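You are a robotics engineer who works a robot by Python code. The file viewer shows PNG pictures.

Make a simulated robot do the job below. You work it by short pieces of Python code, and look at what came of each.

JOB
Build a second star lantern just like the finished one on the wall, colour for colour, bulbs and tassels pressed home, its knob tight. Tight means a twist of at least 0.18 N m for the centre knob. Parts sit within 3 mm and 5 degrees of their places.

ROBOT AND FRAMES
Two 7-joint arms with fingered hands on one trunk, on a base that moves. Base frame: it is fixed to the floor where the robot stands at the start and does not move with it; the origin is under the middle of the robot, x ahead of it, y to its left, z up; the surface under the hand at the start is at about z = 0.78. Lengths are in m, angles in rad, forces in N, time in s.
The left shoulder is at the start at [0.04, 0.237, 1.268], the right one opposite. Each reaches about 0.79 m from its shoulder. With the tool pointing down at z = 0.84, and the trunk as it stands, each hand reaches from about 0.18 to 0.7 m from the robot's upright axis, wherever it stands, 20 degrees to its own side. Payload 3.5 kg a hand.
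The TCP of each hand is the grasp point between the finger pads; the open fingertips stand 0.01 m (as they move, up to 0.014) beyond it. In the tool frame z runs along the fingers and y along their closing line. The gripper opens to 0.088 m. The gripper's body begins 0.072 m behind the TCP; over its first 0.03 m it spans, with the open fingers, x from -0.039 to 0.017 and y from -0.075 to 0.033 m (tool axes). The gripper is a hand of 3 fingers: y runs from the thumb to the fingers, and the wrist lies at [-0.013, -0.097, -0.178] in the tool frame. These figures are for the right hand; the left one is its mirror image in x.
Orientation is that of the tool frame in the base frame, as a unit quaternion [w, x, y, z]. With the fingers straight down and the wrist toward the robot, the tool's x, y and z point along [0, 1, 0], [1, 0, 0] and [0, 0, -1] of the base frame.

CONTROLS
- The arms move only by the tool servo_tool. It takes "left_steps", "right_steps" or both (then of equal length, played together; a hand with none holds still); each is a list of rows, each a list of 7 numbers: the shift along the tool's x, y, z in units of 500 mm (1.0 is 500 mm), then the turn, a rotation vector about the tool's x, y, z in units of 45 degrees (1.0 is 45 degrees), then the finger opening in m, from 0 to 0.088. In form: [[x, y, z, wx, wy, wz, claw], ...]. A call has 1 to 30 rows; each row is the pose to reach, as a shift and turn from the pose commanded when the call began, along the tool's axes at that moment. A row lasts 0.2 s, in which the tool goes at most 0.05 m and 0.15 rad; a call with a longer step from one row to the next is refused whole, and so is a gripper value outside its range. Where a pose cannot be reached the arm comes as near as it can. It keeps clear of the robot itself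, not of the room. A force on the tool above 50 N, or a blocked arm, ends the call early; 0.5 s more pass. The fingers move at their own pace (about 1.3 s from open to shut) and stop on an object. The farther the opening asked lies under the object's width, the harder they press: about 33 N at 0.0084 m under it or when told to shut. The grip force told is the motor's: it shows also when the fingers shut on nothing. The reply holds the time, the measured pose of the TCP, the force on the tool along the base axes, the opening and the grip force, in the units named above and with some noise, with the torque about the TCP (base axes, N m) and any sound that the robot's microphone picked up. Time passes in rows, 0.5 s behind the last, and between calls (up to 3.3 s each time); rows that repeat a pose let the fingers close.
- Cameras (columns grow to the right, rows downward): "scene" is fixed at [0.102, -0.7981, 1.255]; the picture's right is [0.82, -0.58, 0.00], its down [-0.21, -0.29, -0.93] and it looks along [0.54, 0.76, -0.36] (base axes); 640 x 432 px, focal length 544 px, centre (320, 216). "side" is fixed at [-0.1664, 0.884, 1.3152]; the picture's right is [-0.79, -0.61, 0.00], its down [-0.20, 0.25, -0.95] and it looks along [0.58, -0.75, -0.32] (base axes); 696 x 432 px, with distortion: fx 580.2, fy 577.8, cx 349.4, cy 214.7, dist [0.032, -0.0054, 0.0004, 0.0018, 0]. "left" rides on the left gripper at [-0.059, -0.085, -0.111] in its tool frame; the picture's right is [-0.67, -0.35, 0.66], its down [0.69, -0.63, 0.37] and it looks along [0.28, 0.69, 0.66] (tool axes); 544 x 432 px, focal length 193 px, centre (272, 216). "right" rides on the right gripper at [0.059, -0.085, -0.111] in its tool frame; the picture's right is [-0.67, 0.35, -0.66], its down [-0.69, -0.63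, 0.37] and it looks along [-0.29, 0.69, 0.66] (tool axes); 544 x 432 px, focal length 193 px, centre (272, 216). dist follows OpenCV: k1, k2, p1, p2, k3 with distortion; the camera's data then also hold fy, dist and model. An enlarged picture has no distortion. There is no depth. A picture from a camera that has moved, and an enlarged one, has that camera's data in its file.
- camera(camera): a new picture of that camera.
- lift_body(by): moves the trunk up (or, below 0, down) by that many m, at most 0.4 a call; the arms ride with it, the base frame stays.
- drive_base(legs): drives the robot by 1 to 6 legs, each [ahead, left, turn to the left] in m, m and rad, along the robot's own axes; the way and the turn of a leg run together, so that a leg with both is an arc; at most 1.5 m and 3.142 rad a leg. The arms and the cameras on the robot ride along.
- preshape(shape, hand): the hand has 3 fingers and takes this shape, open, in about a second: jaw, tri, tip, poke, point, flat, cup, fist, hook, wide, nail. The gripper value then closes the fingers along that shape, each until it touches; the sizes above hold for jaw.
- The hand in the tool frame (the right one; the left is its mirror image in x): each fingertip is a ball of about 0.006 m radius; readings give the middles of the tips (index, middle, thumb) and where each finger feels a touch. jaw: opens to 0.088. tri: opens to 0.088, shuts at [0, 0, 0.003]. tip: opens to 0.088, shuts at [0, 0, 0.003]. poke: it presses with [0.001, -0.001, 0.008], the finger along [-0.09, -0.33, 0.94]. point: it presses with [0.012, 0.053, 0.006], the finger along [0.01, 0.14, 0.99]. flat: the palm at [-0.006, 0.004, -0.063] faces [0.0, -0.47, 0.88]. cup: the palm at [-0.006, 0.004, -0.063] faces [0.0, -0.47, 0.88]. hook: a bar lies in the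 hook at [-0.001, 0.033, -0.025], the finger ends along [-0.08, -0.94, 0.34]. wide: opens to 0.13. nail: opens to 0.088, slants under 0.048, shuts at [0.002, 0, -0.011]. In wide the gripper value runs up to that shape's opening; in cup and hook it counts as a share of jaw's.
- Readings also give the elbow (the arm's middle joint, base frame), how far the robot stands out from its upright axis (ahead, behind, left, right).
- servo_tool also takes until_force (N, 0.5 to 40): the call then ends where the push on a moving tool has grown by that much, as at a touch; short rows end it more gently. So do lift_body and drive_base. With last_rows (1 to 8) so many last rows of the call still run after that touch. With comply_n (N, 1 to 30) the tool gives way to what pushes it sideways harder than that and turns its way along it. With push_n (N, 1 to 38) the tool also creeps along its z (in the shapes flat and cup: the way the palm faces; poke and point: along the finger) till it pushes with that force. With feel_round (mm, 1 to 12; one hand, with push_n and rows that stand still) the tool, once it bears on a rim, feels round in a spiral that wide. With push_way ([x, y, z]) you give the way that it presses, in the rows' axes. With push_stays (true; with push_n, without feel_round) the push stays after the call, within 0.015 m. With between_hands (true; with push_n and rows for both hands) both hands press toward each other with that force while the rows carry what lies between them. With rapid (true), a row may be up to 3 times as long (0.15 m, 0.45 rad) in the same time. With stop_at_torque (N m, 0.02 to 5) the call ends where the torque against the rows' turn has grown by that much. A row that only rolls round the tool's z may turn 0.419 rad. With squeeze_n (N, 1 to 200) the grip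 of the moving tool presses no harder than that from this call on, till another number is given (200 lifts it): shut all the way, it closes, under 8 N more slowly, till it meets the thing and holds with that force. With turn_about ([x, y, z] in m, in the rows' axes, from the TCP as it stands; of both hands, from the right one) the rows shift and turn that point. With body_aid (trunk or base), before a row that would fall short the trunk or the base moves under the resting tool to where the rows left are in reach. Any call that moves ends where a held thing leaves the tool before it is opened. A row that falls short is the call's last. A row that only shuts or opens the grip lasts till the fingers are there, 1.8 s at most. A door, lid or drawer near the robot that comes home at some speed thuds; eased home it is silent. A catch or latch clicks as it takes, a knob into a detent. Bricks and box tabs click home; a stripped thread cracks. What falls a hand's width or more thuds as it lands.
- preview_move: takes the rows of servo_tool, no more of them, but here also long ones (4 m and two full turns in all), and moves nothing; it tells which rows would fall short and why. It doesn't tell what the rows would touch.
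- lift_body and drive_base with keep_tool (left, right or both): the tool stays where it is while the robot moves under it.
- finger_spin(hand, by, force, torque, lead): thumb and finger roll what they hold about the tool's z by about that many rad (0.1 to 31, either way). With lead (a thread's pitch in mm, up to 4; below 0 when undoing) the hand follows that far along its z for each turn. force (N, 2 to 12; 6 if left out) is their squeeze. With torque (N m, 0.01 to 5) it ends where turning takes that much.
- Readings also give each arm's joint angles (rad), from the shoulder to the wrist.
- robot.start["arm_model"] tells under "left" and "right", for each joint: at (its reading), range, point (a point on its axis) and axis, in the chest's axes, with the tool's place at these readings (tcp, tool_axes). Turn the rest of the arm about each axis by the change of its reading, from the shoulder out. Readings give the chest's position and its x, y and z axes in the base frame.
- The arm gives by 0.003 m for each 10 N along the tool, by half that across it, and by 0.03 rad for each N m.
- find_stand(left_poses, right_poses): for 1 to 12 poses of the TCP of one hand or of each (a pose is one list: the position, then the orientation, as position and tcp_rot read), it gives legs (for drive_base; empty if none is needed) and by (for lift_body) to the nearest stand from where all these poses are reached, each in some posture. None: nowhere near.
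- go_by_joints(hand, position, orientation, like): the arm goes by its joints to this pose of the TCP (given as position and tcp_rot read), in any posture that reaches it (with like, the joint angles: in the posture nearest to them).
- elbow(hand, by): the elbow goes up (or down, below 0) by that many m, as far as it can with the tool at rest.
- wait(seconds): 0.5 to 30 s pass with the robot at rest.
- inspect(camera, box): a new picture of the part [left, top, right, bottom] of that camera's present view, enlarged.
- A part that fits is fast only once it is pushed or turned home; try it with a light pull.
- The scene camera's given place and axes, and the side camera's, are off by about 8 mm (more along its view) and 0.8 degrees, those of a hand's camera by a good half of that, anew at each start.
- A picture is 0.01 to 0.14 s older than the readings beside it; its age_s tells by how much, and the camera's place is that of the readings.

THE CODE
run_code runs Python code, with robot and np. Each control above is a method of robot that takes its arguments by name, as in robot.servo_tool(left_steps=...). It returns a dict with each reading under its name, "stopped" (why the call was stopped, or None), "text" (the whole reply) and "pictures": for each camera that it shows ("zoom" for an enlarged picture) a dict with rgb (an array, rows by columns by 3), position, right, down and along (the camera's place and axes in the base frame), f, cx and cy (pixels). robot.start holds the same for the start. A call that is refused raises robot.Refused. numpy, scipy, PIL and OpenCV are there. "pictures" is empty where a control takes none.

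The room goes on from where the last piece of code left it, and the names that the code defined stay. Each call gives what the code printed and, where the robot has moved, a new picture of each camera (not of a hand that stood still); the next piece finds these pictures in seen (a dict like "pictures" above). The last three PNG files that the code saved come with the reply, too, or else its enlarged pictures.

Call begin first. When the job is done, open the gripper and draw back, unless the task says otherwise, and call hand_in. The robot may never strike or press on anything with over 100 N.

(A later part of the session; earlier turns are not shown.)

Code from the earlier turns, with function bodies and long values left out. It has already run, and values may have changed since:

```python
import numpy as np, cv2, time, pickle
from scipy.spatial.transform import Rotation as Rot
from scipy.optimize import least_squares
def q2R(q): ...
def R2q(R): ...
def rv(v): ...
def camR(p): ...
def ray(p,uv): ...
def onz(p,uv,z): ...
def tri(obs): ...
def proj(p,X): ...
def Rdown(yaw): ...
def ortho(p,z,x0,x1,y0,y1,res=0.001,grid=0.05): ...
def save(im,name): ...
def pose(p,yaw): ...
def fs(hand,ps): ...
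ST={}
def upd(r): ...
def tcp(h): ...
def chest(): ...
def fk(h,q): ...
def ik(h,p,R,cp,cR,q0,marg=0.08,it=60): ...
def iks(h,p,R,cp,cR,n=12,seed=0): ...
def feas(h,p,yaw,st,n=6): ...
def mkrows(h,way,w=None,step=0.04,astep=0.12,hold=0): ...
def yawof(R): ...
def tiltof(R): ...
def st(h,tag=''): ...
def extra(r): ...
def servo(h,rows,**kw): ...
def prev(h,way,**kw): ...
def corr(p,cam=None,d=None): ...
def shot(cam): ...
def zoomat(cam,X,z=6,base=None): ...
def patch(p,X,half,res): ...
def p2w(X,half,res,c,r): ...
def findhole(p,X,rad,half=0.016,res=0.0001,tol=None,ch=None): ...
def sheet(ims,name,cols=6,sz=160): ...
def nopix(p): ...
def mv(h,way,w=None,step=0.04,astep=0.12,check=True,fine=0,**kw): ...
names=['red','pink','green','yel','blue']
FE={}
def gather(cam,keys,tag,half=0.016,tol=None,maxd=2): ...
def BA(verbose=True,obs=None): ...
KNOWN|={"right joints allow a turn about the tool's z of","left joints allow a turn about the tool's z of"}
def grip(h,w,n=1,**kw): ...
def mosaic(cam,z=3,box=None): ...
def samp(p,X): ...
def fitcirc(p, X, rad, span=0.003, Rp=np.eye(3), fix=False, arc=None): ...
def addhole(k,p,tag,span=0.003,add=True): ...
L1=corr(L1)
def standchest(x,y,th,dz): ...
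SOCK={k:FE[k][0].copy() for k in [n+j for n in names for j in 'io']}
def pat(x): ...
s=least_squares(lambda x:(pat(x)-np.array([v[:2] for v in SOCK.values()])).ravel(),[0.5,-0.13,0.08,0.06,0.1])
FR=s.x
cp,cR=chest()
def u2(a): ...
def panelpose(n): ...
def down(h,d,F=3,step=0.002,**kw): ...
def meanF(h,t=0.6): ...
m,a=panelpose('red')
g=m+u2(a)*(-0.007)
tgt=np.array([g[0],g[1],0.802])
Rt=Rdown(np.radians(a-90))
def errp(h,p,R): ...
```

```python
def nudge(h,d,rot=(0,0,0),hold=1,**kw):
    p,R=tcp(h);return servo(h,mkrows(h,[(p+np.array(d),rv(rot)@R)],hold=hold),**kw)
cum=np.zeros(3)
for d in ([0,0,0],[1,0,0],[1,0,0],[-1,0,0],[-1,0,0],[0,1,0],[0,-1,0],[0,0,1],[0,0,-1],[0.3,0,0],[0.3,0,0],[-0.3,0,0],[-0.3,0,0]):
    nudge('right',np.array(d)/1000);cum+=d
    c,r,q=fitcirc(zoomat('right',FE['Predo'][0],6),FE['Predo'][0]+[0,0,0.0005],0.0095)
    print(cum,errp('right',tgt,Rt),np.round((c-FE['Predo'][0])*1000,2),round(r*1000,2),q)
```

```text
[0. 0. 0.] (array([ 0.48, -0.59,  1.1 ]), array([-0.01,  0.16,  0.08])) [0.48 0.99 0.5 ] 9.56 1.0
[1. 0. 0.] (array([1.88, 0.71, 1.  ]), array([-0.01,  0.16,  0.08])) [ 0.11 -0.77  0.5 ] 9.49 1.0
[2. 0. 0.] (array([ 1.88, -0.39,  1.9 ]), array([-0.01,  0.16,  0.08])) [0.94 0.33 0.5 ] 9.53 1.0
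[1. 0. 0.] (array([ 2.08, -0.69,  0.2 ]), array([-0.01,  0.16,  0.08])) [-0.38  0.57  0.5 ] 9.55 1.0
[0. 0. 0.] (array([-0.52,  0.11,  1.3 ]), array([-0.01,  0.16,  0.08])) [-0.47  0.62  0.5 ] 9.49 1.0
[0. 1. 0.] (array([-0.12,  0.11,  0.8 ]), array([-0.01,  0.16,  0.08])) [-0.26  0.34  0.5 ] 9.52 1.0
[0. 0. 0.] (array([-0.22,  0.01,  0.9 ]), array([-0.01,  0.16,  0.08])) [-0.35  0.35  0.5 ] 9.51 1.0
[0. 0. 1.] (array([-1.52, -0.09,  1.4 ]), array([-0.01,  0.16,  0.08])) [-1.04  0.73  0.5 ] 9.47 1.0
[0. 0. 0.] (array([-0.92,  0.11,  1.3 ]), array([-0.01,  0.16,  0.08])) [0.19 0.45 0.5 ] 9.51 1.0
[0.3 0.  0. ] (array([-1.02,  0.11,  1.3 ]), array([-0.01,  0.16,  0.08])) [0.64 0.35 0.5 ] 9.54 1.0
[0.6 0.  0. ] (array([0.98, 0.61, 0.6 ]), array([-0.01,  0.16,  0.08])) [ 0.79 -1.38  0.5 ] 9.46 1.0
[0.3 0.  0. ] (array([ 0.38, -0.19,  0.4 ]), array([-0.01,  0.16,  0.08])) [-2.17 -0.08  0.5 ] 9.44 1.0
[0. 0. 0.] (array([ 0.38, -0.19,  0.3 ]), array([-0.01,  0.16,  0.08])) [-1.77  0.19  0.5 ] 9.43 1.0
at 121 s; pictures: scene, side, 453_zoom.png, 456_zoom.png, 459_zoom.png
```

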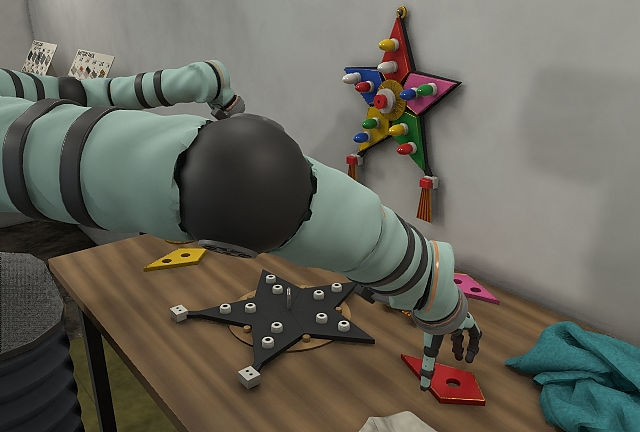

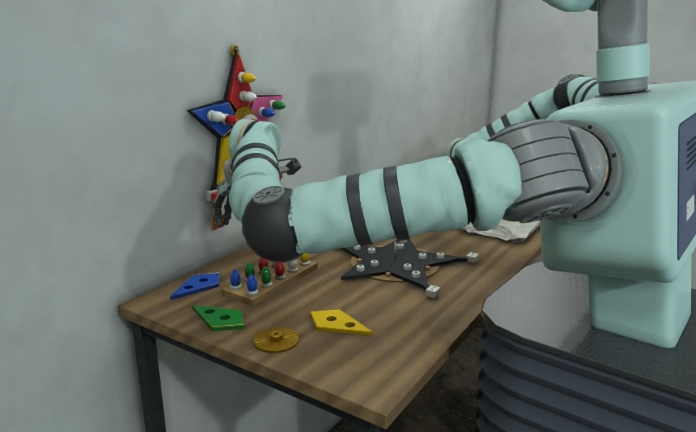

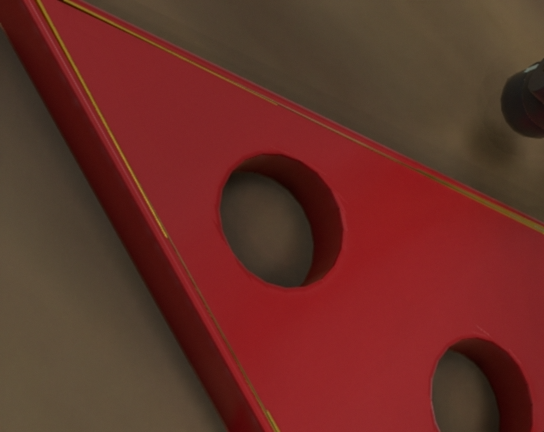

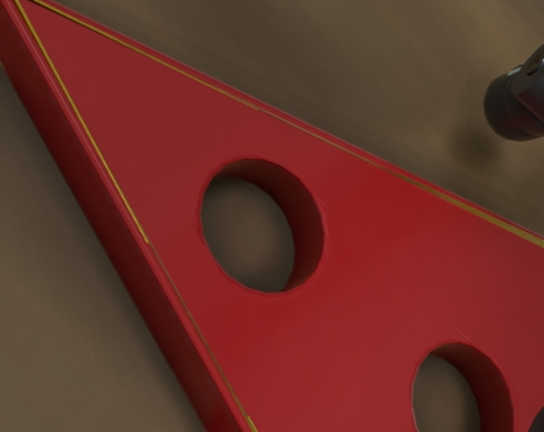

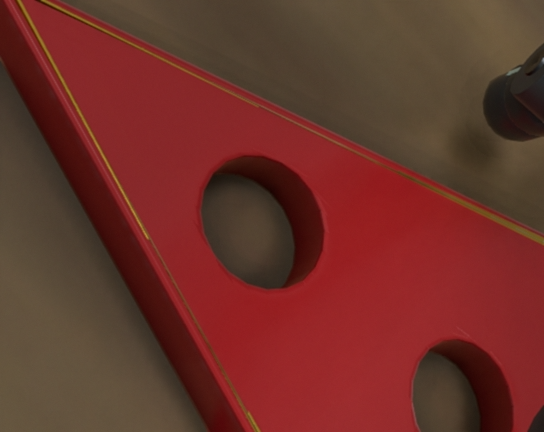

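```python
for d in ([0,0,0],[1,0,0],[1,0,0],[-1,0,0],[-1,0,0],[0,1,0],[0,-1,0],[0,0,1],[0,0,-1],[0.3,0,0],[-0.3,0,0]):
    nudge('right',np.array(d)/1000);cum+=d;out=[]
    for k in range(3):
        if k: upd(robot.wait(seconds=0.7))
        p=zoomat('right',FE['Predo'][0],6)
        c,r,q=fitcirc(p,FE['Predo'][0]+[0,0,0.0005],0.0095)
        out+=[errp('right',tgt,Rt)[0],np.round((c-FE['Predo'][0])[:2]*1000,2)]
    print(cum,*out)
```

```text
[0. 0. 0.] [ 0.38 -0.19  0.3 ] [-1.79  0.18] [ 0.38 -0.19  0.3 ] [-1.78  0.18] [ 0.38 -0.19  0.3 ] [-1.78  0.19]
[1. 0. 0.] [ 0.38 -0.19  0.3 ] [-1.79  0.19] [ 0.38 -0.19  0.3 ] [-1.78  0.19] [ 0.38 -0.19  0.3 ] [-1.79  0.18]
[2. 0. 0.] [0.58 0.81 1.7 ] [-0.8 -0.3] [0.48 0.81 1.7 ] [-0.95 -0.29] [0.48 0.81 1.7 ] [-0.93 -0.3 ]
[1. 0. 0.] [0.48 0.81 1.7 ] [-0.93 -0.31] [0.48 0.81 1.7 ] [-0.92 -0.3 ] [0.48 0.81 1.7 ] [-0.93 -0.3 ]
[0. 0. 0.] [-0.82  1.01  2.6 ] [-1.1   0.08] [-0.82  1.11  2.5 ] [-0.53 -0.19] [-0.82  1.11  2.5 ] [-0.55 -0.2 ]
[0. 1. 0.] [-0.32  1.01  1.8 ] [-0.48  0.14] [-0.32  1.11  1.9 ] [-0.73 -0.3 ] [-0.32  1.01  1.9 ] [-0.73 -0.29]
[0. 0. 0.] [-0.62  0.61  0.6 ] [0.26 0.23] [-0.62  0.61  0.6 ] [0.59 0.66] [-0.62  0.61  0.6 ] [0.6  0.61]
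[0. 0. 1.] [-0.02  0.91  2.1 ] [ 0.3  -0.75] [-0.02  1.01  2.  ] [ 0.26 -0.84] [-0.02  1.01  2.  ] [ 0.25 -0.83]
[0. 0. 0.] [-0.22  0.81  1.5 ] [-0.41 -0.13] [-0.22  0.71  1.5 ] [-0.34 -0.09] [-0.22  0.71  1.5 ] [-0.34 -0.09]
[0.3 0.  0. ] [-0.22  0.71  1.5 ] [-0.34 -0.1 ] [-0.22  0.71  1.5 ] [-0.34 -0.1 ] [-0.22  0.71  1.5 ] [-0.35 -0.1 ]
[0. 0. 0.] [-0.22  0.71  1.5 ] [-0.34 -0.11] [-0.22  0.71  1.5 ] [-0.34 -0.1 ] [-0.22  0.71  1.5 ] [-0.33 -0.11]
at 141 s; pictures: scene, side, 553_zoom.png, 556_zoom.png, 559_zoom.png
```

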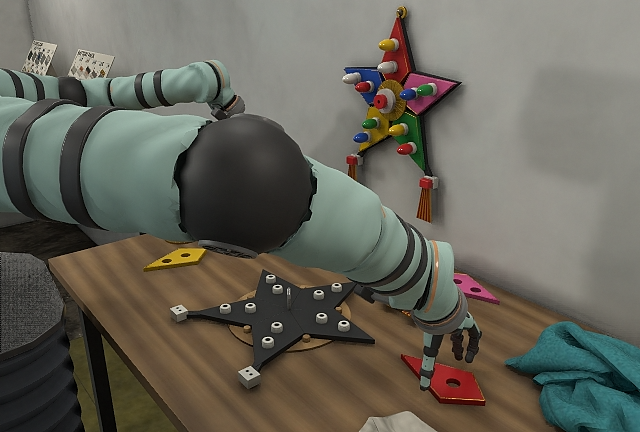

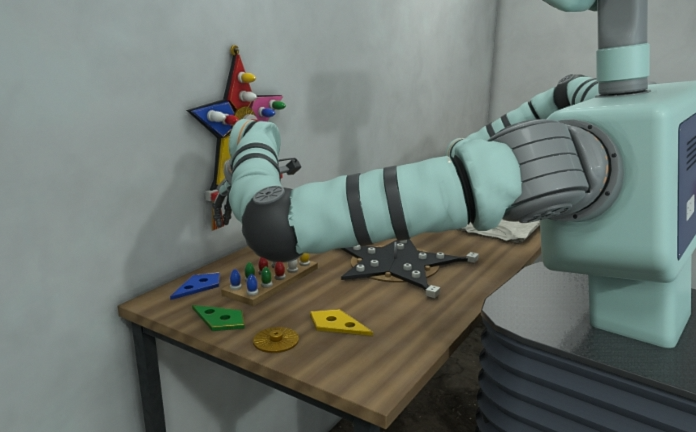

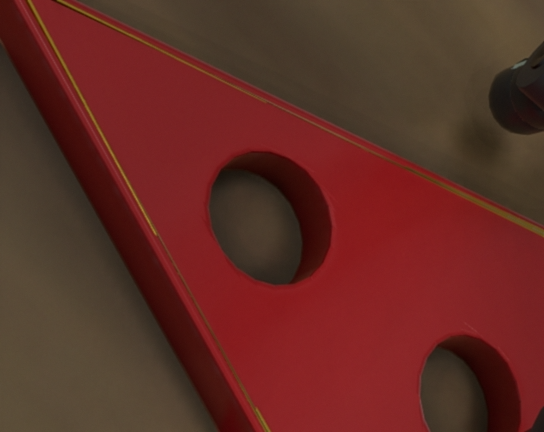

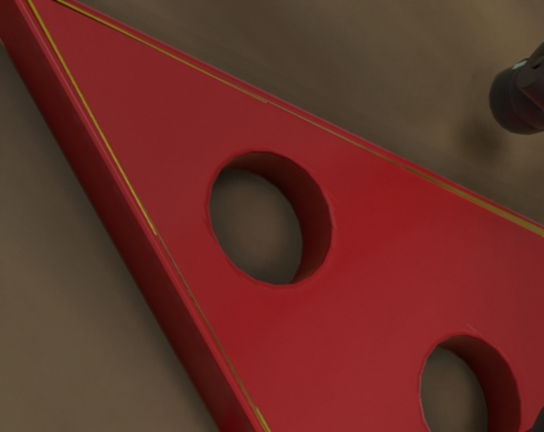

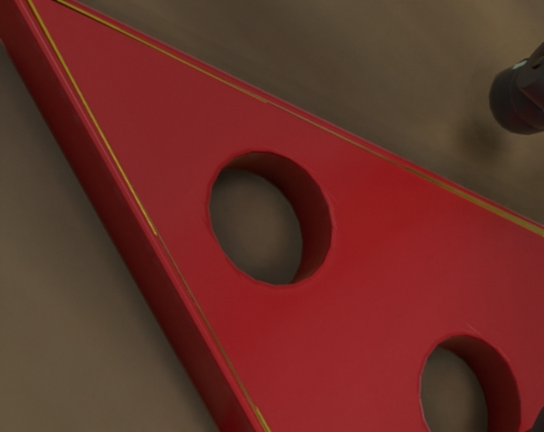

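```python
r=down('right',0.018,F=2.5,step=0.001);st('right');print(meanF('right'));st('right');print(r['text'])
save(zoomat('scene',g,5)['rgb'],'a.png')
```

```text
> stopped in row 16 (right hand): the force on the tool changed by as much as was asked; the commanded pose now lies on the row's line, as far along as the tool got
 right [ 0.5879 -0.3956  0.7906] yaw 8.8 tilt 0.0 w 0.0782 g 0.0 F [-0.1, -0.1, 1.1] elb [0.26, -0.4795, 1.1343] q [ 1.31  1.29 -1.7   1.41  1.45 -0.39  0.61] STOP stopped in row 16 (right hand): the force on the tool changed by as much as was asked; the commanded pose now lies on the row's line, as far along as the tool got
[0.07 0.16 0.75]
 right [ 0.5884 -0.3956  0.7905] yaw 8.8 tilt 0.0 w 0.078 g 0.0 F [-0.5, 0.7, 0.9] elb [0.2601, -0.4782, 1.1329] q [ 1.31  1.29 -1.7   1.4   1.46 -0.39  0.6 ] 
time_s: 145.1
left_position: [0.6401, 0.2005, 0.9314]
left_tcp_rot: [-0.001, 0.765, 0.644, 0.0]
left_force: [0.3, -0.5, -0.7]
left_wrist_torque: [-0.02, 0.0, 0.01]
left_width: 0.0877
left_grasp_force: 0.1
left_shape: jaw
left_fingertips: [[-0.0058, 0.0496, 0.0015], [0.0087, 0.05, 0.0021], [0.0, -0.0497, 0.0015]]
left_joint angles: [1.183, 0.892, -0.806, 1.51, 1.346, -1.429, 1.031]
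left_elbow: [0.3184, 0.4031, 1.0677]
right_position: [0.5879, -0.3956, 0.7906]
right_tcp_rot: [0.0, 0.651, 0.759, 0.0]
right_force: [-0.1, -0.1, 1.1]
right_wrist_torque: [0.01, -0.03, 0.01]
right_width: 0.0782
right_grasp_force: 0.0
right_shape: tri
right_fingertips: [[0.0073, 0.0424, 0.0042], [-0.0067, 0.0453, 0.0028], [0.0, -0.0457, 0.0017]]
right_joint angles: [1.309, 1.288, -1.696, 1.408, 1.45, -0.387, 0.611]
right_elbow: [0.26, -0.4795, 1.1343]
right joints allow a turn about the tool's z of: [0.0, 0.0]
trunk travel left (down, up): [-0.214, 0.241]
robot x, y, heading: [0.0018, -0.0048, 0.001]
stands out: [0.705, 0.23, 0.479, 0.549]
chest position: [0.0211, -0.0007, 1.1368]
chest axes: [[0.9876, 0.0001, -0.1569], [0.0, 1.0, 0.0005], [0.1569, -0.0005, 0.9876]]
stopped in row 16 (right hand): the force on the tool changed by as much as was asked; the commanded pose now lies on the row's line, as far along as the tool got
at 146 s; pictures: scene, right, side, a.png
```

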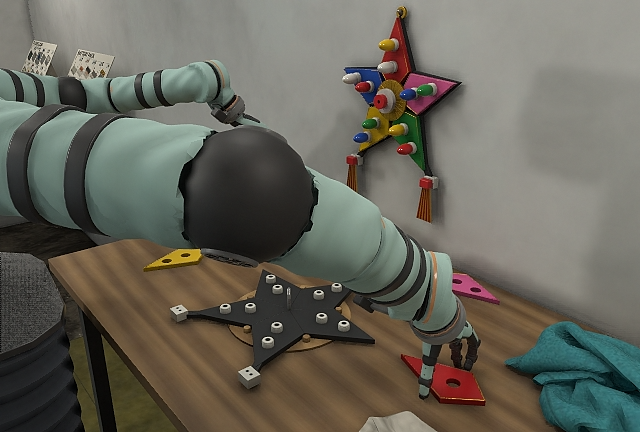

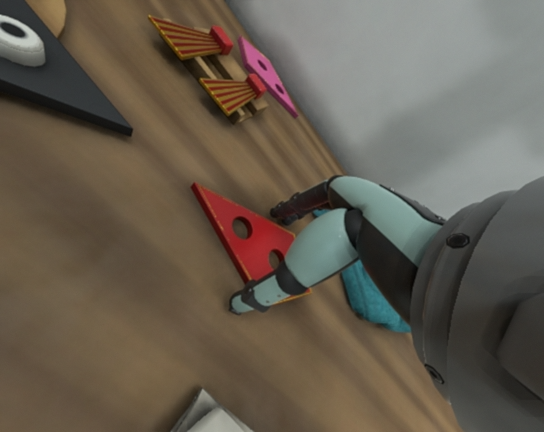

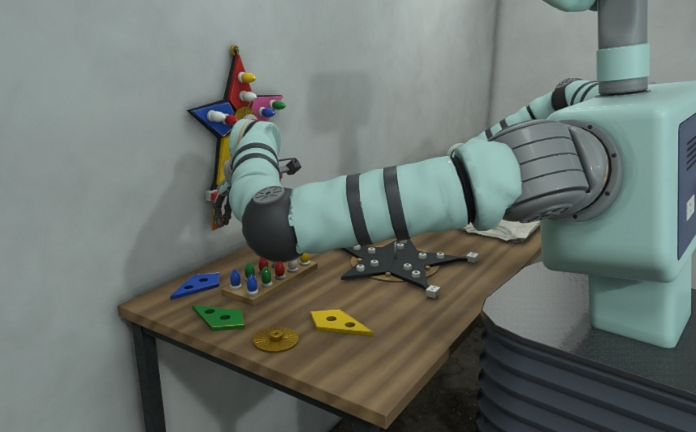

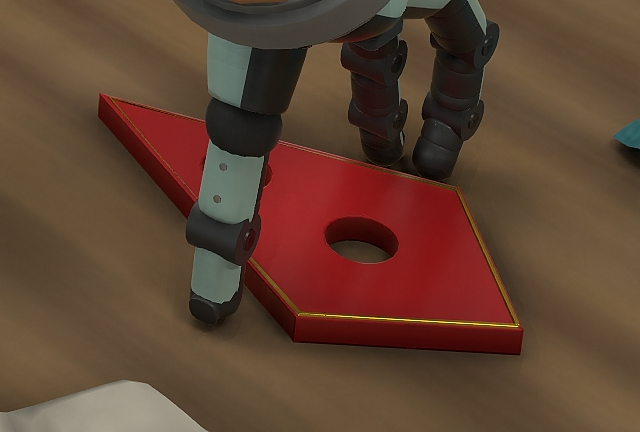

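```python
servo('right',[[0,0,0,-1.0/45,0,0,0.078]]*2)
r=servo('right',[[0,0,0,0,0,0,0.078]]*6,push_n=3.5);st('right');print(ST['right_fingertips'],ST.get('right_mean force'))
r=servo('right',[[0,0,0,0,0,0,0.045]]*4,squeeze_n=10);st('right');print(r['text'])
save(zoomat('scene',g,5)['rgb'],'a.png');save(zoomat('right',g,3)['rgb'],'b.png')
```

```text
> right_touch: [-, [-0.0087, 0.0459, 0.0098], [0.0012, -0.046, 0.0084]]
 right [ 0.5898 -0.3959  0.7902] yaw 8.8 tilt 1.2 w 0.076 g 0.1 F [-0.6, 0.0, 3.0] elb [0.2564, -0.4754, 1.1297] q [ 1.29  1.29 -1.69  1.41  1.39 -0.36  0.65] 
[[0.0074, 0.0455, 0.0031], [-0.0067, 0.0453, 0.0028], [0.0, -0.0457, 0.0017]] [-0.11, -0.31, 2.35]
   > right_touch: [[0.0047, 0.0253, 0.003], [-0.0085, 0.0314, 0.0066], [-0.0006, -0.0356, 0.0052]]
 right [ 0.5891 -0.3941  0.7891] yaw 8.8 tilt 0.8 w 0.0546 g 10.6 F [-0.3, -0.8, 6.8] elb [0.2589, -0.4784, 1.1323] q [ 1.3   1.29 -1.69  1.41  1.41 -0.37  0.63] 
time_s: 149.2
left_position: [0.6382, 0.2021, 0.9311]
left_tcp_rot: [0.0, 0.765, 0.644, 0.0]
left_force: [-0.1, -0.5, 0.5]
left_mean force: [-0.21, -0.1, 0.17]
left_wrist_torque: [0.0, 0.0, 0.01]
left_width: 0.0877
left_grasp_force: 0.2
left_shape: jaw
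left_fingertips: [[-0.0058, 0.0496, 0.0015], [0.0087, 0.05, 0.0021], [0.0, -0.0497, 0.0015]]
left_joint angles: [1.183, 0.89, -0.806, 1.506, 1.346, -1.428, 1.028]
left_elbow: [0.3181, 0.4036, 1.0688]
right_position: [0.5891, -0.3941, 0.7891]
right_tcp_rot: [0.004, 0.651, 0.759, 0.006]
right_force: [-0.3, -0.8, 6.8]
right_mean force: [-1.09, -0.43, 5.23]
right_wrist_torque: [-0.02, 0.15, 0.02]
right_width: 0.0546
right_grasp_force: 10.6
right_shape: tri
right_fingertips: [[0.0065, 0.0294, 0.0031], [-0.0068, 0.0341, 0.0026], [0.0001, -0.0372, 0.0025]]
right_touch: [[0.0047, 0.0253, 0.003], [-0.0085, 0.0314, 0.0066], [-0.0006, -0.0356, 0.0052]]
right_joint angles: [1.299, 1.288, -1.689, 1.41, 1.41, -0.368, 0.634]
right_elbow: [0.2589, -0.4784, 1.1323]
right joints allow a turn about the tool's z of: [0.0, 0.0]
trunk travel left (down, up): [-0.214, 0.241]
robot x, y, heading: [0.0018, -0.0048, 0.001]
stands out: [0.704, 0.23, 0.48, 0.549]
chest position: [0.0202, 0.0001, 1.1368]
chest axes: [[0.9878, -0.0001, -0.1556], [0.0001, 1.0, 0.0001], [0.1556, -0.0001, 0.9878]]
at 149 s; pictures: scene, right, side, a.png, b.png
```

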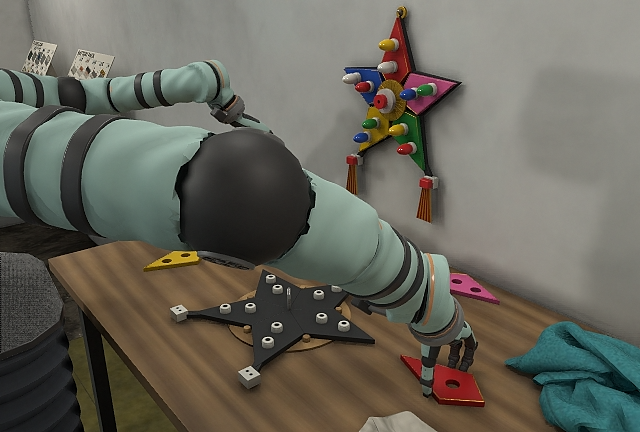

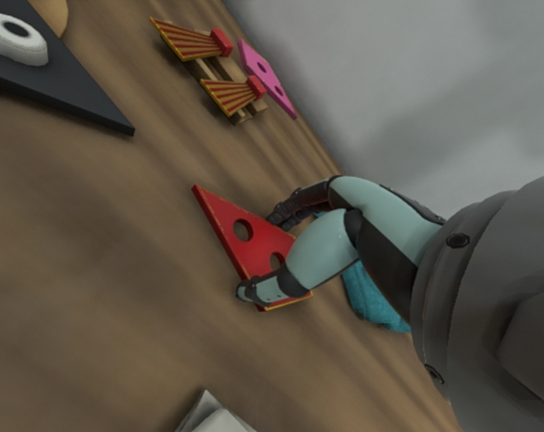

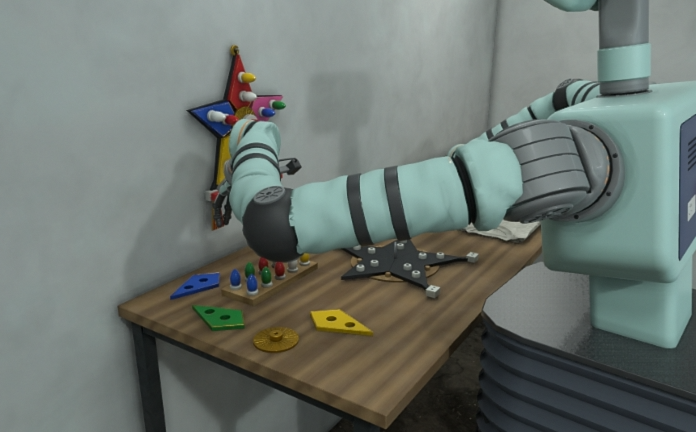

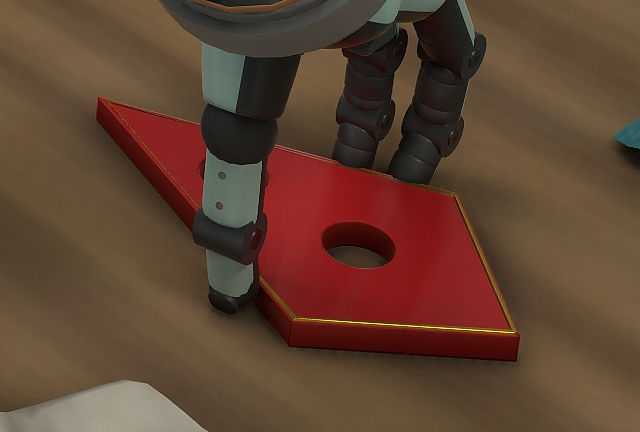

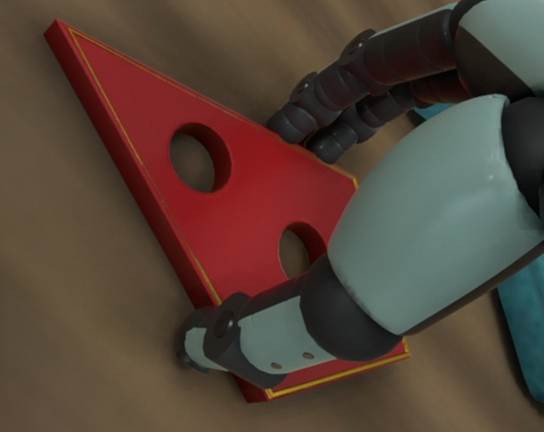

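```python
p,R=tcp('right');mv('right',(p+[0,0,0.010],R),step=0.003);print(meanF('right',1));st('right');print(ST['right_fingertips'],ST.get('right_touch'))
save(zoomat('scene',g,5)['rgb'],'a.png');save(zoomat('right',g+[0,0,0.008],3)['rgb'],'b.png')
```

```text
> right_touch: [[0.0046, 0.0248, 0.0028], [-0.009, 0.0304, 0.0022], [-0.0013, -0.0317, 0.0019]]
[-0.02  0.17 -0.06]
 right [ 0.5883 -0.3942  0.7967] yaw 8.8 tilt 1.0 w 0.0527 g 10.0 F [0.2, -0.7, -0.5] elb [0.2549, -0.4784, 1.135] q [ 1.31  1.3  -1.68  1.43  1.41 -0.38  0.64] 
[[0.0074, 0.0295, 0.0039], [-0.0068, 0.0341, 0.0026], [0.0002, -0.0359, 0.0012]] [[0.0053, 0.0249, 0.0033], [-0.0096, 0.0316, 0.0023], [-0.0018, -0.0319, 0.0017]]
at 151 s; pictures: scene, right, side, a.png, b.png
```

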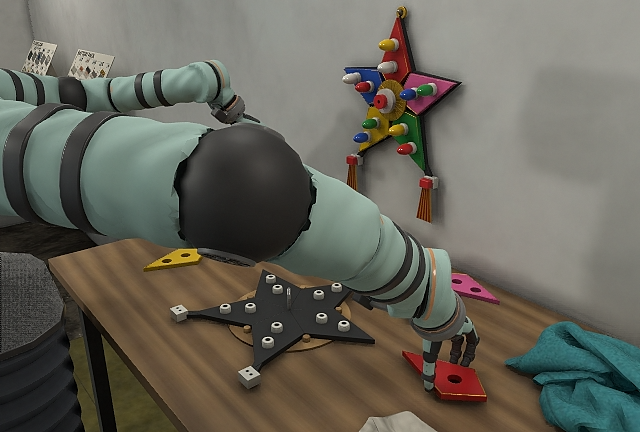

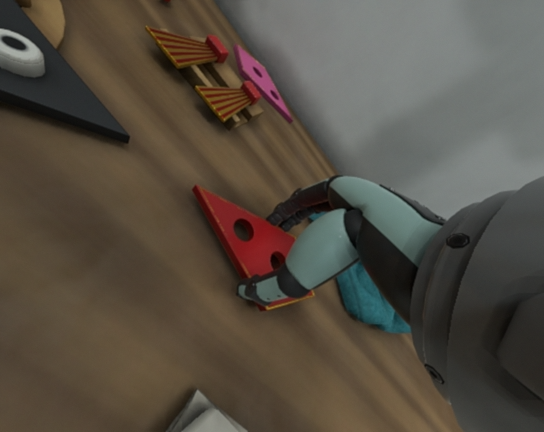

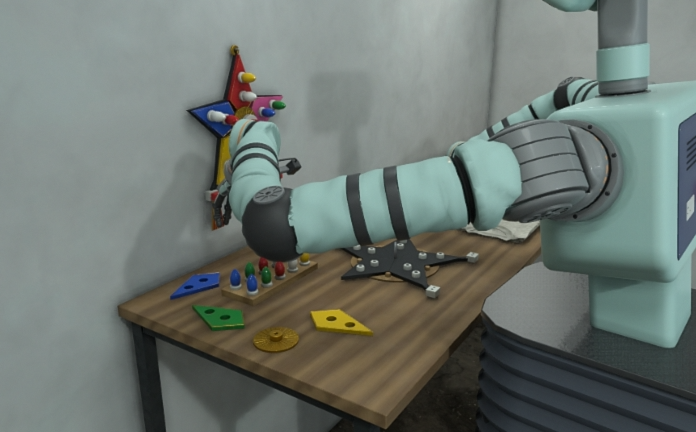

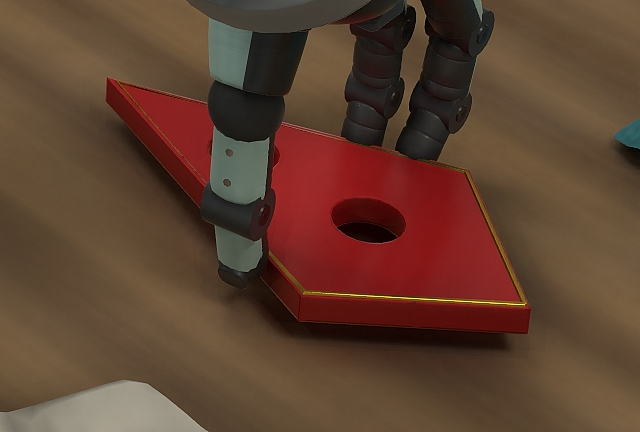

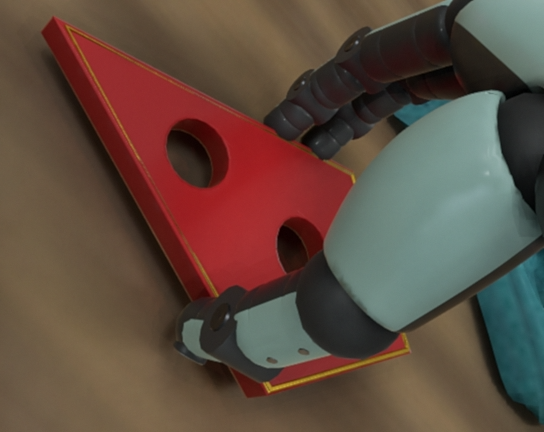

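```python
a1=zoomat('right',g+[0,0,0.008],3);upd(robot.wait(seconds=6));a2=zoomat('right',g+[0,0,0.008],3)
d=cv2.absdiff(a1['rgb'],a2['rgb']);print(d.mean(),ST['right_fingertips'])
ci=fitcirc(L1,FE['Pyeli'][0],0.0095)[0];co=fitcirc(L1,FE['Pyelo'][0],0.0095)[0]
ex=(co-ci)/np.linalg.norm(co-ci);ey=np.cross([0,0,1],ex);mm=(ci+co)/2
xs=np.arange(-0.075,0.075,0.000125);ys=np.arange(-0.045,0.045,0.000125)
im=samp(L1,mm+xs[None,:,None]*ex+ys[:,None,None]*ey).astype(np.uint8)
b=im.astype(float);msk=((b[...,0]+b[...,1])/2-b[...,2]>75).astype(np.uint8)
cn=max(cv2.findContours(msk,cv2.RETR_EXTERNAL,cv2.CHAIN_APPROX_NONE)[0],key=len)[:,0,:];Q=np.c_[xs[cn[:,0]],ys[cn[:,1]]]
for sg in(1,-1):
    A=Q[(sg*Q[:,1]>0.004)&(Q[:,0]>-0.02)];B=Q[(sg*Q[:,1]>0.004)&(Q[:,0]<-0.03)]
    l1=np.polyfit(A[:,0],A[:,1],1);l2=np.polyfit(B[:,0],B[:,1],1);xc=(l2[1]-l1[1])/(l1[0]-l2[0])
    print('tip',-l1[1]/l1[0],'vertex',-l2[1]/l2[0],'corner',xc,np.polyval(l1,xc))
save(im,'a.png');save(np.clip(d.astype(int)*4,0,255).astype(np.uint8),'b.png')
```

```text
5.883428081880901 [[0.0075, 0.0285, 0.0027], [-0.0077, 0.035, 0.0024], [0.0001, -0.0351, 0.0023]]
tip 0.06853037473363456 vertex -0.06765836489972174 corner -0.026006051886688163 0.03822731752750488
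tip 0.06843181114221952 vertex -0.06777350641563082 corner -0.025698613742792305 -0.03814839794335034
at 157 s; pictures: scene, side, a.png, b.png
```

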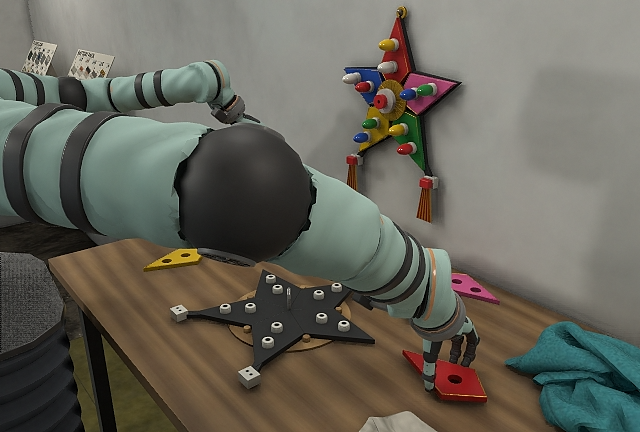

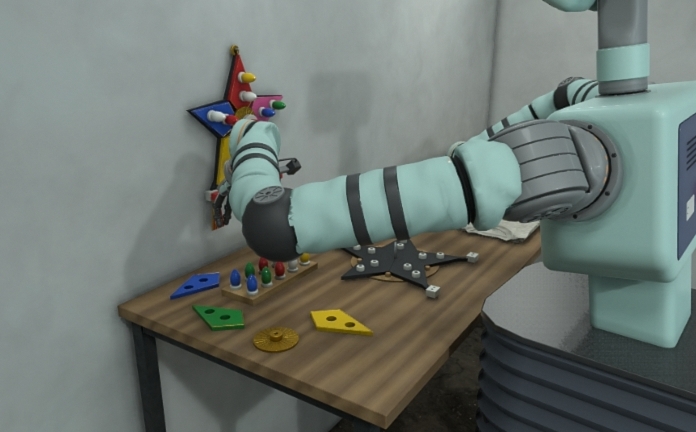

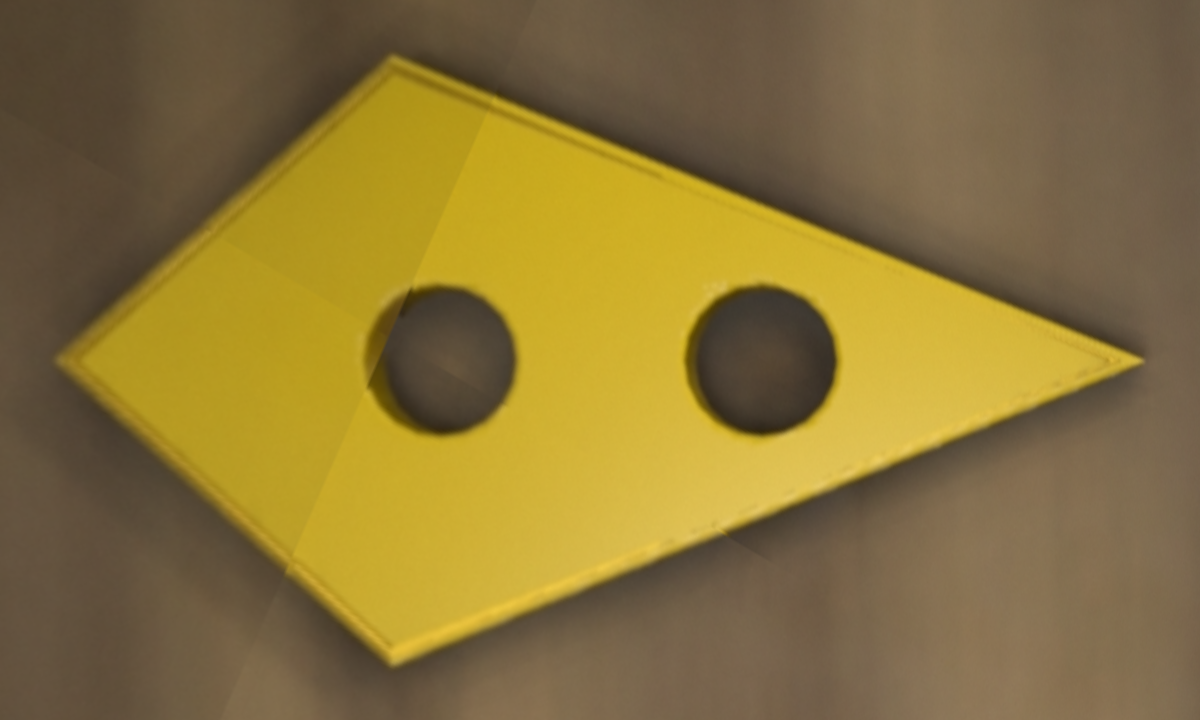

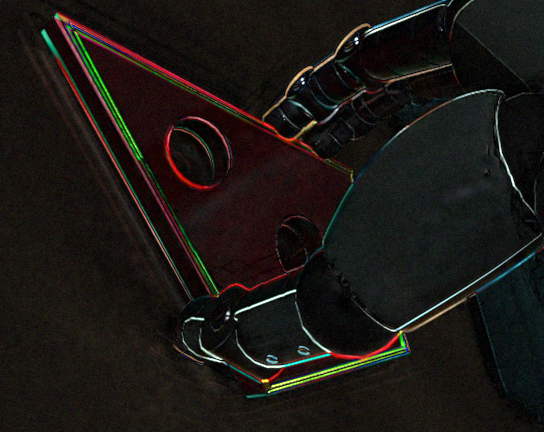

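```python
lib7=r'''
KITE=np.array([[0.0683,0],[-0.0258,0.038],[-0.0673,0],[-0.0258,-0.038]])
def panel_edges(camo):
    P=[];T=[];K=[]
    for cx in(-0.02,0.02):
        an=np.linspace(0,2*np.pi,36,endpoint=False)
        for t in an: P.append([cx+0.00945*np.cos(t),0.00945*np.sin(t),0]);T.append([-np.sin(t),np.cos(t),0]);K.append(0)
    for i in range(4):
        a,b=KITE[i],KITE[(i+1)%4];t=(b-a)/np.linalg.norm(b-a);n=np.array([t[1],-t[0]])
        z=-0.008 if (camo[:2]-a)@n>0 else 0
        for s in np.linspace(0.04,0.96,int(np.linalg.norm(b-a)/0.003)): P.append([*(a+(b-a)*s),z]);T.append([*t,0]);K.append(1)
    return np.array(P),np.array(T),np.array(K)
def featimg(p):
    if '_F' not in p:
        a=cv2.GaussianBlur(p['rgb'].astype(np.float32),(0,0),0.8);s=a.sum(2,keepdims=True)+30
        p['_F']=(np.sqrt(a)*12,np.ascontiguousarray(a/s*400))
    return p['_F']
def edgefit(pics,model,t,R,spans=(0.003,0.002,0.001,0.0006),prior=(0.01,0.01,0.01,0.2,0.2,0.2),draw=None,ming=1.5):
    t=np.array(t,float);R=np.array(R);t0,R0=t.copy(),R.copy()
    for sp in spans:
        D=[]
        for p in pics:
            P,T,K=model(R.T@(p['position']-t));W=P@R.T+t;uv=proj(p,W);tn=proj(p,W+T@R.T*1e-4)-uv
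            n=np.c_[tn[:,1],-tn[:,0]];n/=np.linalg.norm(n,axis=1)[:,None]+1e-12
            sc=p['f']/((t-p['position'])@p['along']);L=max(2.5,sp*sc);ss=np.arange(-L,L+.01,0.25)
            q=(uv[:,None,:]+n[:,None,:]*ss[None,:,None]-0.5).astype(np.float32);H,Wd=p['rgb'].shape[:2]
            ok=(q[...,0].min(1)>1)&(q[...,1].min(1)>1)&(q[...,0].max(1)<Wd-2)&(q[...,1].max(1)<H-2)
            E=[np.linalg.norm(np.gradient(cv2.GaussianBlur(cv2.remap(F,q[...,0],q[...,1],cv2.INTER_CUBIC),(9,1),1.5),axis=1),axis=2)*4 for F in featimg(p)]
            e=np.where(K[:,None]==1,E[1],E[0]);k=(e*np.exp(-0.35*(ss/L)**2)).argmax(1);ok&=(e[np.arange(len(k)),k]>ming)&(k>0)&(k<len(ss)-1)
            D.append((p,P[ok],n[ok],(uv+n*ss[k][:,None])[ok],sc))
        def res(x):
            Rx=rv(x[3:])@R;tx=t+x[:3]
            r=np.concatenate([((proj(p,P@Rx.T+tx)-m)*n).sum(1)/sc/max(sp/6,0.00012) for p,P,n,m,sc in D if len(P)])
            r=np.sign(r)*np.sqrt(np.log1p(r*r))
            return np.r_[r,np.r_[tx-t0,Rot.from_matrix(Rx@R0.T).as_rotvec()]/np.array(prior)]
        s=least_squares(res,np.zeros(6),x_scale=[.001]*3+[.02]*3,diff_step=None);t=t+s.x[:3];R=rv(s.x[3:])@R
    if draw:
        ims=[]
        for p in pics:
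            im=p['rgb'].copy();P,T,K=model(R.T@(p['position']-t))
            for u,v in proj(p,P@R.T+t): cv2.circle(im,(int((u-.5)*16),int((v-.5)*16)),16,(0,255,255),-1,cv2.LINE_AA,4)
            ims.append(cv2.resize(im,(int(im.shape[1]*432/im.shape[0]),432)))
        save(np.hstack(ims),draw)
    return t,R,float((np.abs(s.fun[:-6])<1).sum()),len(s.fun)-6
def Rz(a): return rv([0,0,np.radians(a)])
def ypr(R): return np.round(Rot.from_matrix(R).as_euler('ZYX',degrees=True),2)
def totool(h,t,R):
    p,Rt=tcp(h);return Rt.T@(t-p),Rt.T@R
def fromtool(h,t,R):
    p,Rt=tcp(h);return p+Rt@t,Rt@R
'''
open('lib7.py','w').write(lib7); exec(lib7)
t0=m+[0,0,0.009];R0=Rz(a)
for p in (a1,a2):
    t0,R0,n1,n2=edgefit([p],panel_edges,t0,R0,spans=(0.004,0.003,0.002,0.001,0.0006),draw='a.png');print(t0,ypr(R0),n1,n2)
for i in range(3):
    upd(robot.wait(seconds=5));p=zoomat('right',t0,3)
    t0,R0,n1,n2=edgefit([p],panel_edges,t0,R0);print(t0,ypr(R0),n1,n2,ST['right_fingertips'])
ps=zoomat('scene',t0,5)
print(edgefit([ps],panel_edges,t0,R0)[0])
t0,R0,n1,n2=edgefit([p,ps],panel_edges,t0,R0,draw='b.png');print(t0,ypr(R0),n1,n2)
```

```text
[ 0.5888 -0.3897  0.7913] [97.82  1.34 -0.21] 107.0 153
[ 0.5894 -0.3898  0.7912] [97.96  0.07 -0.65] 104.0 152
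[ 0.5894 -0.3898  0.7913] [97.96  0.   -0.54] 98.0 150 [[0.0075, 0.0285, 0.0027], [-0.0077, 0.035, 0.0024], [0.0001, -0.0351, 0.0023]]
[ 0.5895 -0.3894  0.7912] [98.23 -1.61  0.17] 91.0 150 [[0.0072, 0.0286, 0.0038], [-0.0076, 0.035, 0.004], [0.0011, -0.0355, 0.0022]]
[ 0.5896 -0.39    0.791 ] [98.11 -1.18 -0.24] 93.0 150 [[0.0072, 0.0286, 0.0038], [-0.0076, 0.035, 0.004], [0.0007, -0.0352, 0.0028]]
[ 0.5965 -0.3836  0.7847]
[ 0.5886 -0.3897  0.7923] [98.75 -1.98  1.91] 139.0 303
at 172 s; pictures: scene, side, a.png, b.png
```

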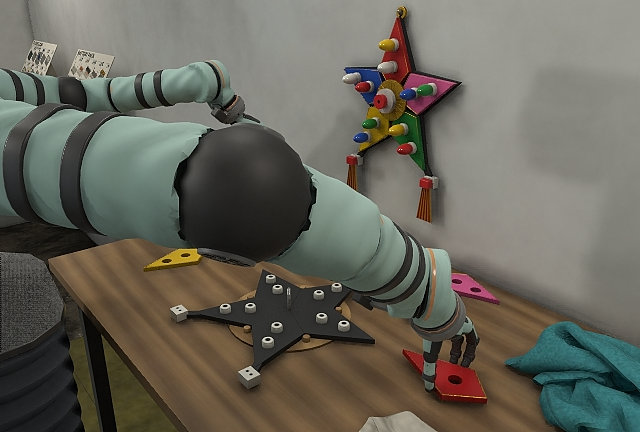

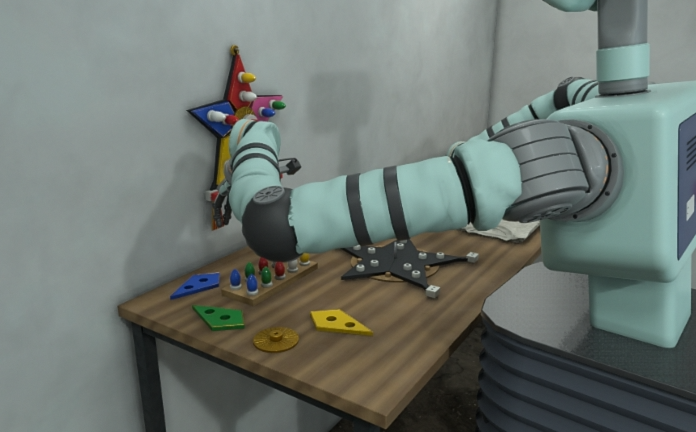

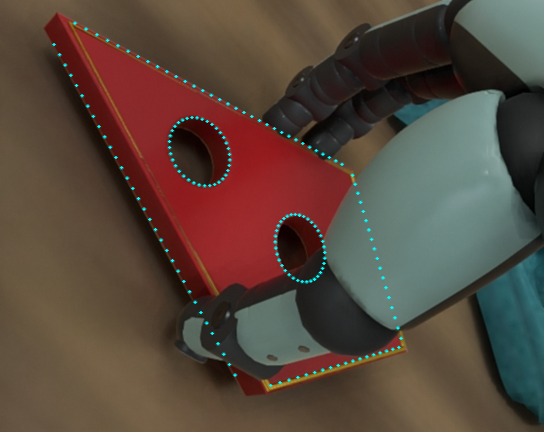

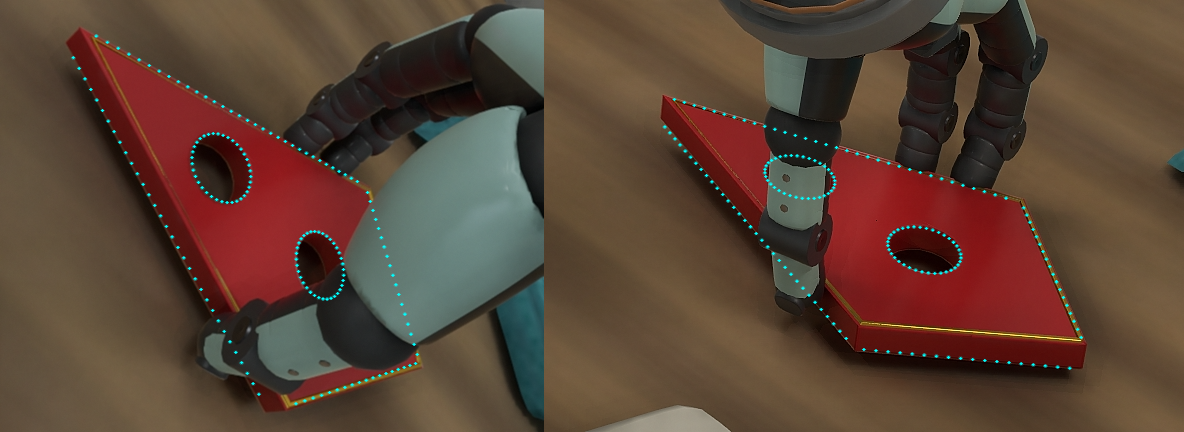

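```python
print(tri([(p,(80,27)),(ps,(118,95))]),tri([(p,(423,365)),(ps,(542,342))]),tri([(p,(282,410)),(ps,(314,323))]))
st('right')
save(cv2.resize(p['rgb'],None,fx=2,fy=2,interpolation=cv2.INTER_CUBIC),'a.png');save(cv2.resize(ps['rgb'],None,fx=2,fy=2,interpolation=cv2.INTER_CUBIC),'b.png')
```

```text
(array([ 0.5786, -0.3221,  0.7944]), [0.00020853547230534908, 0.00020853547230528658]) (array([ 0.5984, -0.4569,  0.791 ]), [0.00014534902328852594, 0.00014534902328826256]) (array([ 0.5541, -0.4206,  0.7922]), [0.0008423069730268874, 0.0008423069730270063])
 right [ 0.5884 -0.3942  0.7966] yaw 8.8 tilt 1.0 w 0.0549 g 10.1 F [0.5, 0.1, -0.6] elb [0.2549, -0.4784, 1.135] q [ 1.31  1.3  -1.68  1.43  1.41 -0.38  0.64]
at 172 s; pictures: a.png, b.png
```

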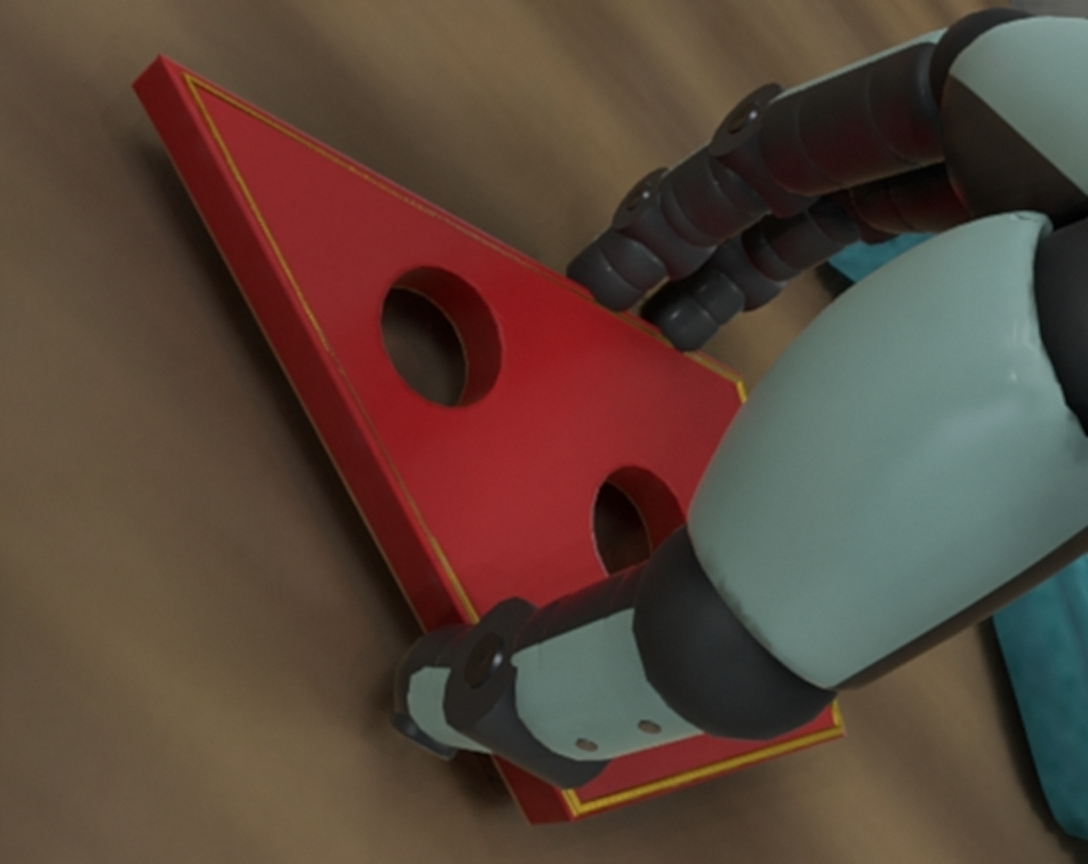

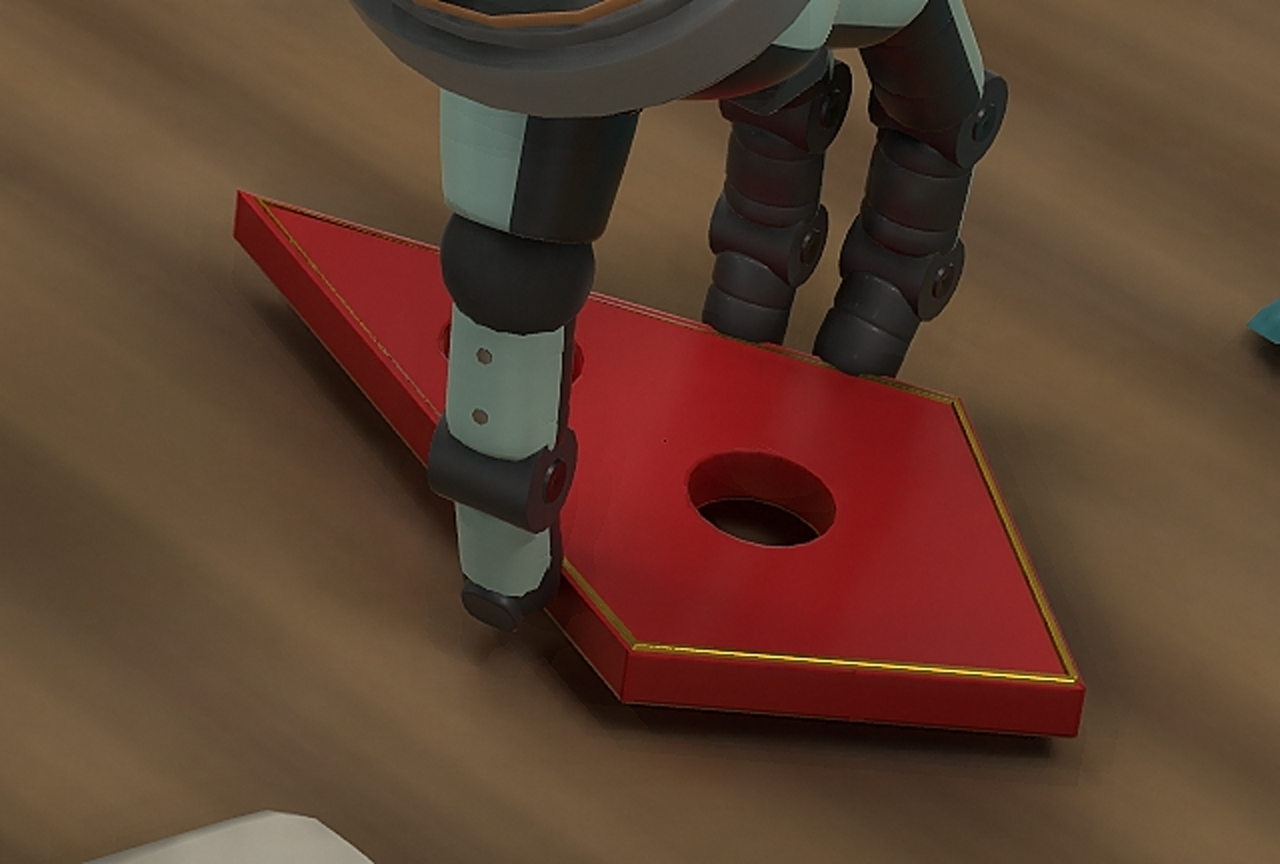

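```python
KNOWN|={'right_touch','left_touch'}
HT,HR=totool('right',np.array([0.5886,-0.3895,0.7925]),Rot.from_euler('ZYX',[98.4,-1.4,0],degrees=True).as_matrix())
def toolfor(t,R,HT,HR):
    Rt=R@HR.T;return np.array(t)-Rt@HT,Rt
def slot(n,z):
    a=np.degrees(FR[2])-72*names.index(n);return np.r_[FR[:2],z]+u2(a)*0.0821,Rz(a)
p,R=tcp('right');mv('right',(p+[0,0,0.05],R),step=0.012);st('right')
W=toolfor(*slot('red',0.846),HT,HR);print(W[0],yawof(W[1]))
p,R=tcp('right');mid=((p+W[0])/2,Rz(-47)@R)
print(robot.preview_move(right_steps=mkrows('right',[mid,W],step=0.02,astep=0.08))['text'])
mv('right',mid,step=0.02,astep=0.08);st('right');print(ST['right_fingertips'])
```

```text
right [ 0.5879 -0.394   0.8477] yaw 8.8 tilt 1.0 w 0.0547 g 9.5 F [0.2, 0.1, -0.6] elb [0.2439, -0.4899, 1.1636] q [ 1.39  1.4  -1.66  1.52  1.51 -0.49  0.61] 
[ 0.5811 -0.1282  0.8502] -84.70684595662847
every row is in reach
right fingertips at the last pose, as now bent (base frame): [[0.591, -0.158, 0.844], [0.578, -0.165, 0.845], [0.577, -0.094, 0.844]]
 right [ 0.5847 -0.2628  0.8468] yaw -38.3 tilt 1.3 w 0.0534 g 9.9 F [-1.0, 0.8, -1.0] elb [0.3264, -0.4102, 1.1406] q [ 1.5   1.03 -1.61  1.69  1.3  -1.54  2.35] 
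[[0.0071, 0.0287, 0.0029], [-0.0076, 0.035, 0.004], [0.0001, -0.0345, 0.0031]]
at 177 s; pictures: scene, right, side
```

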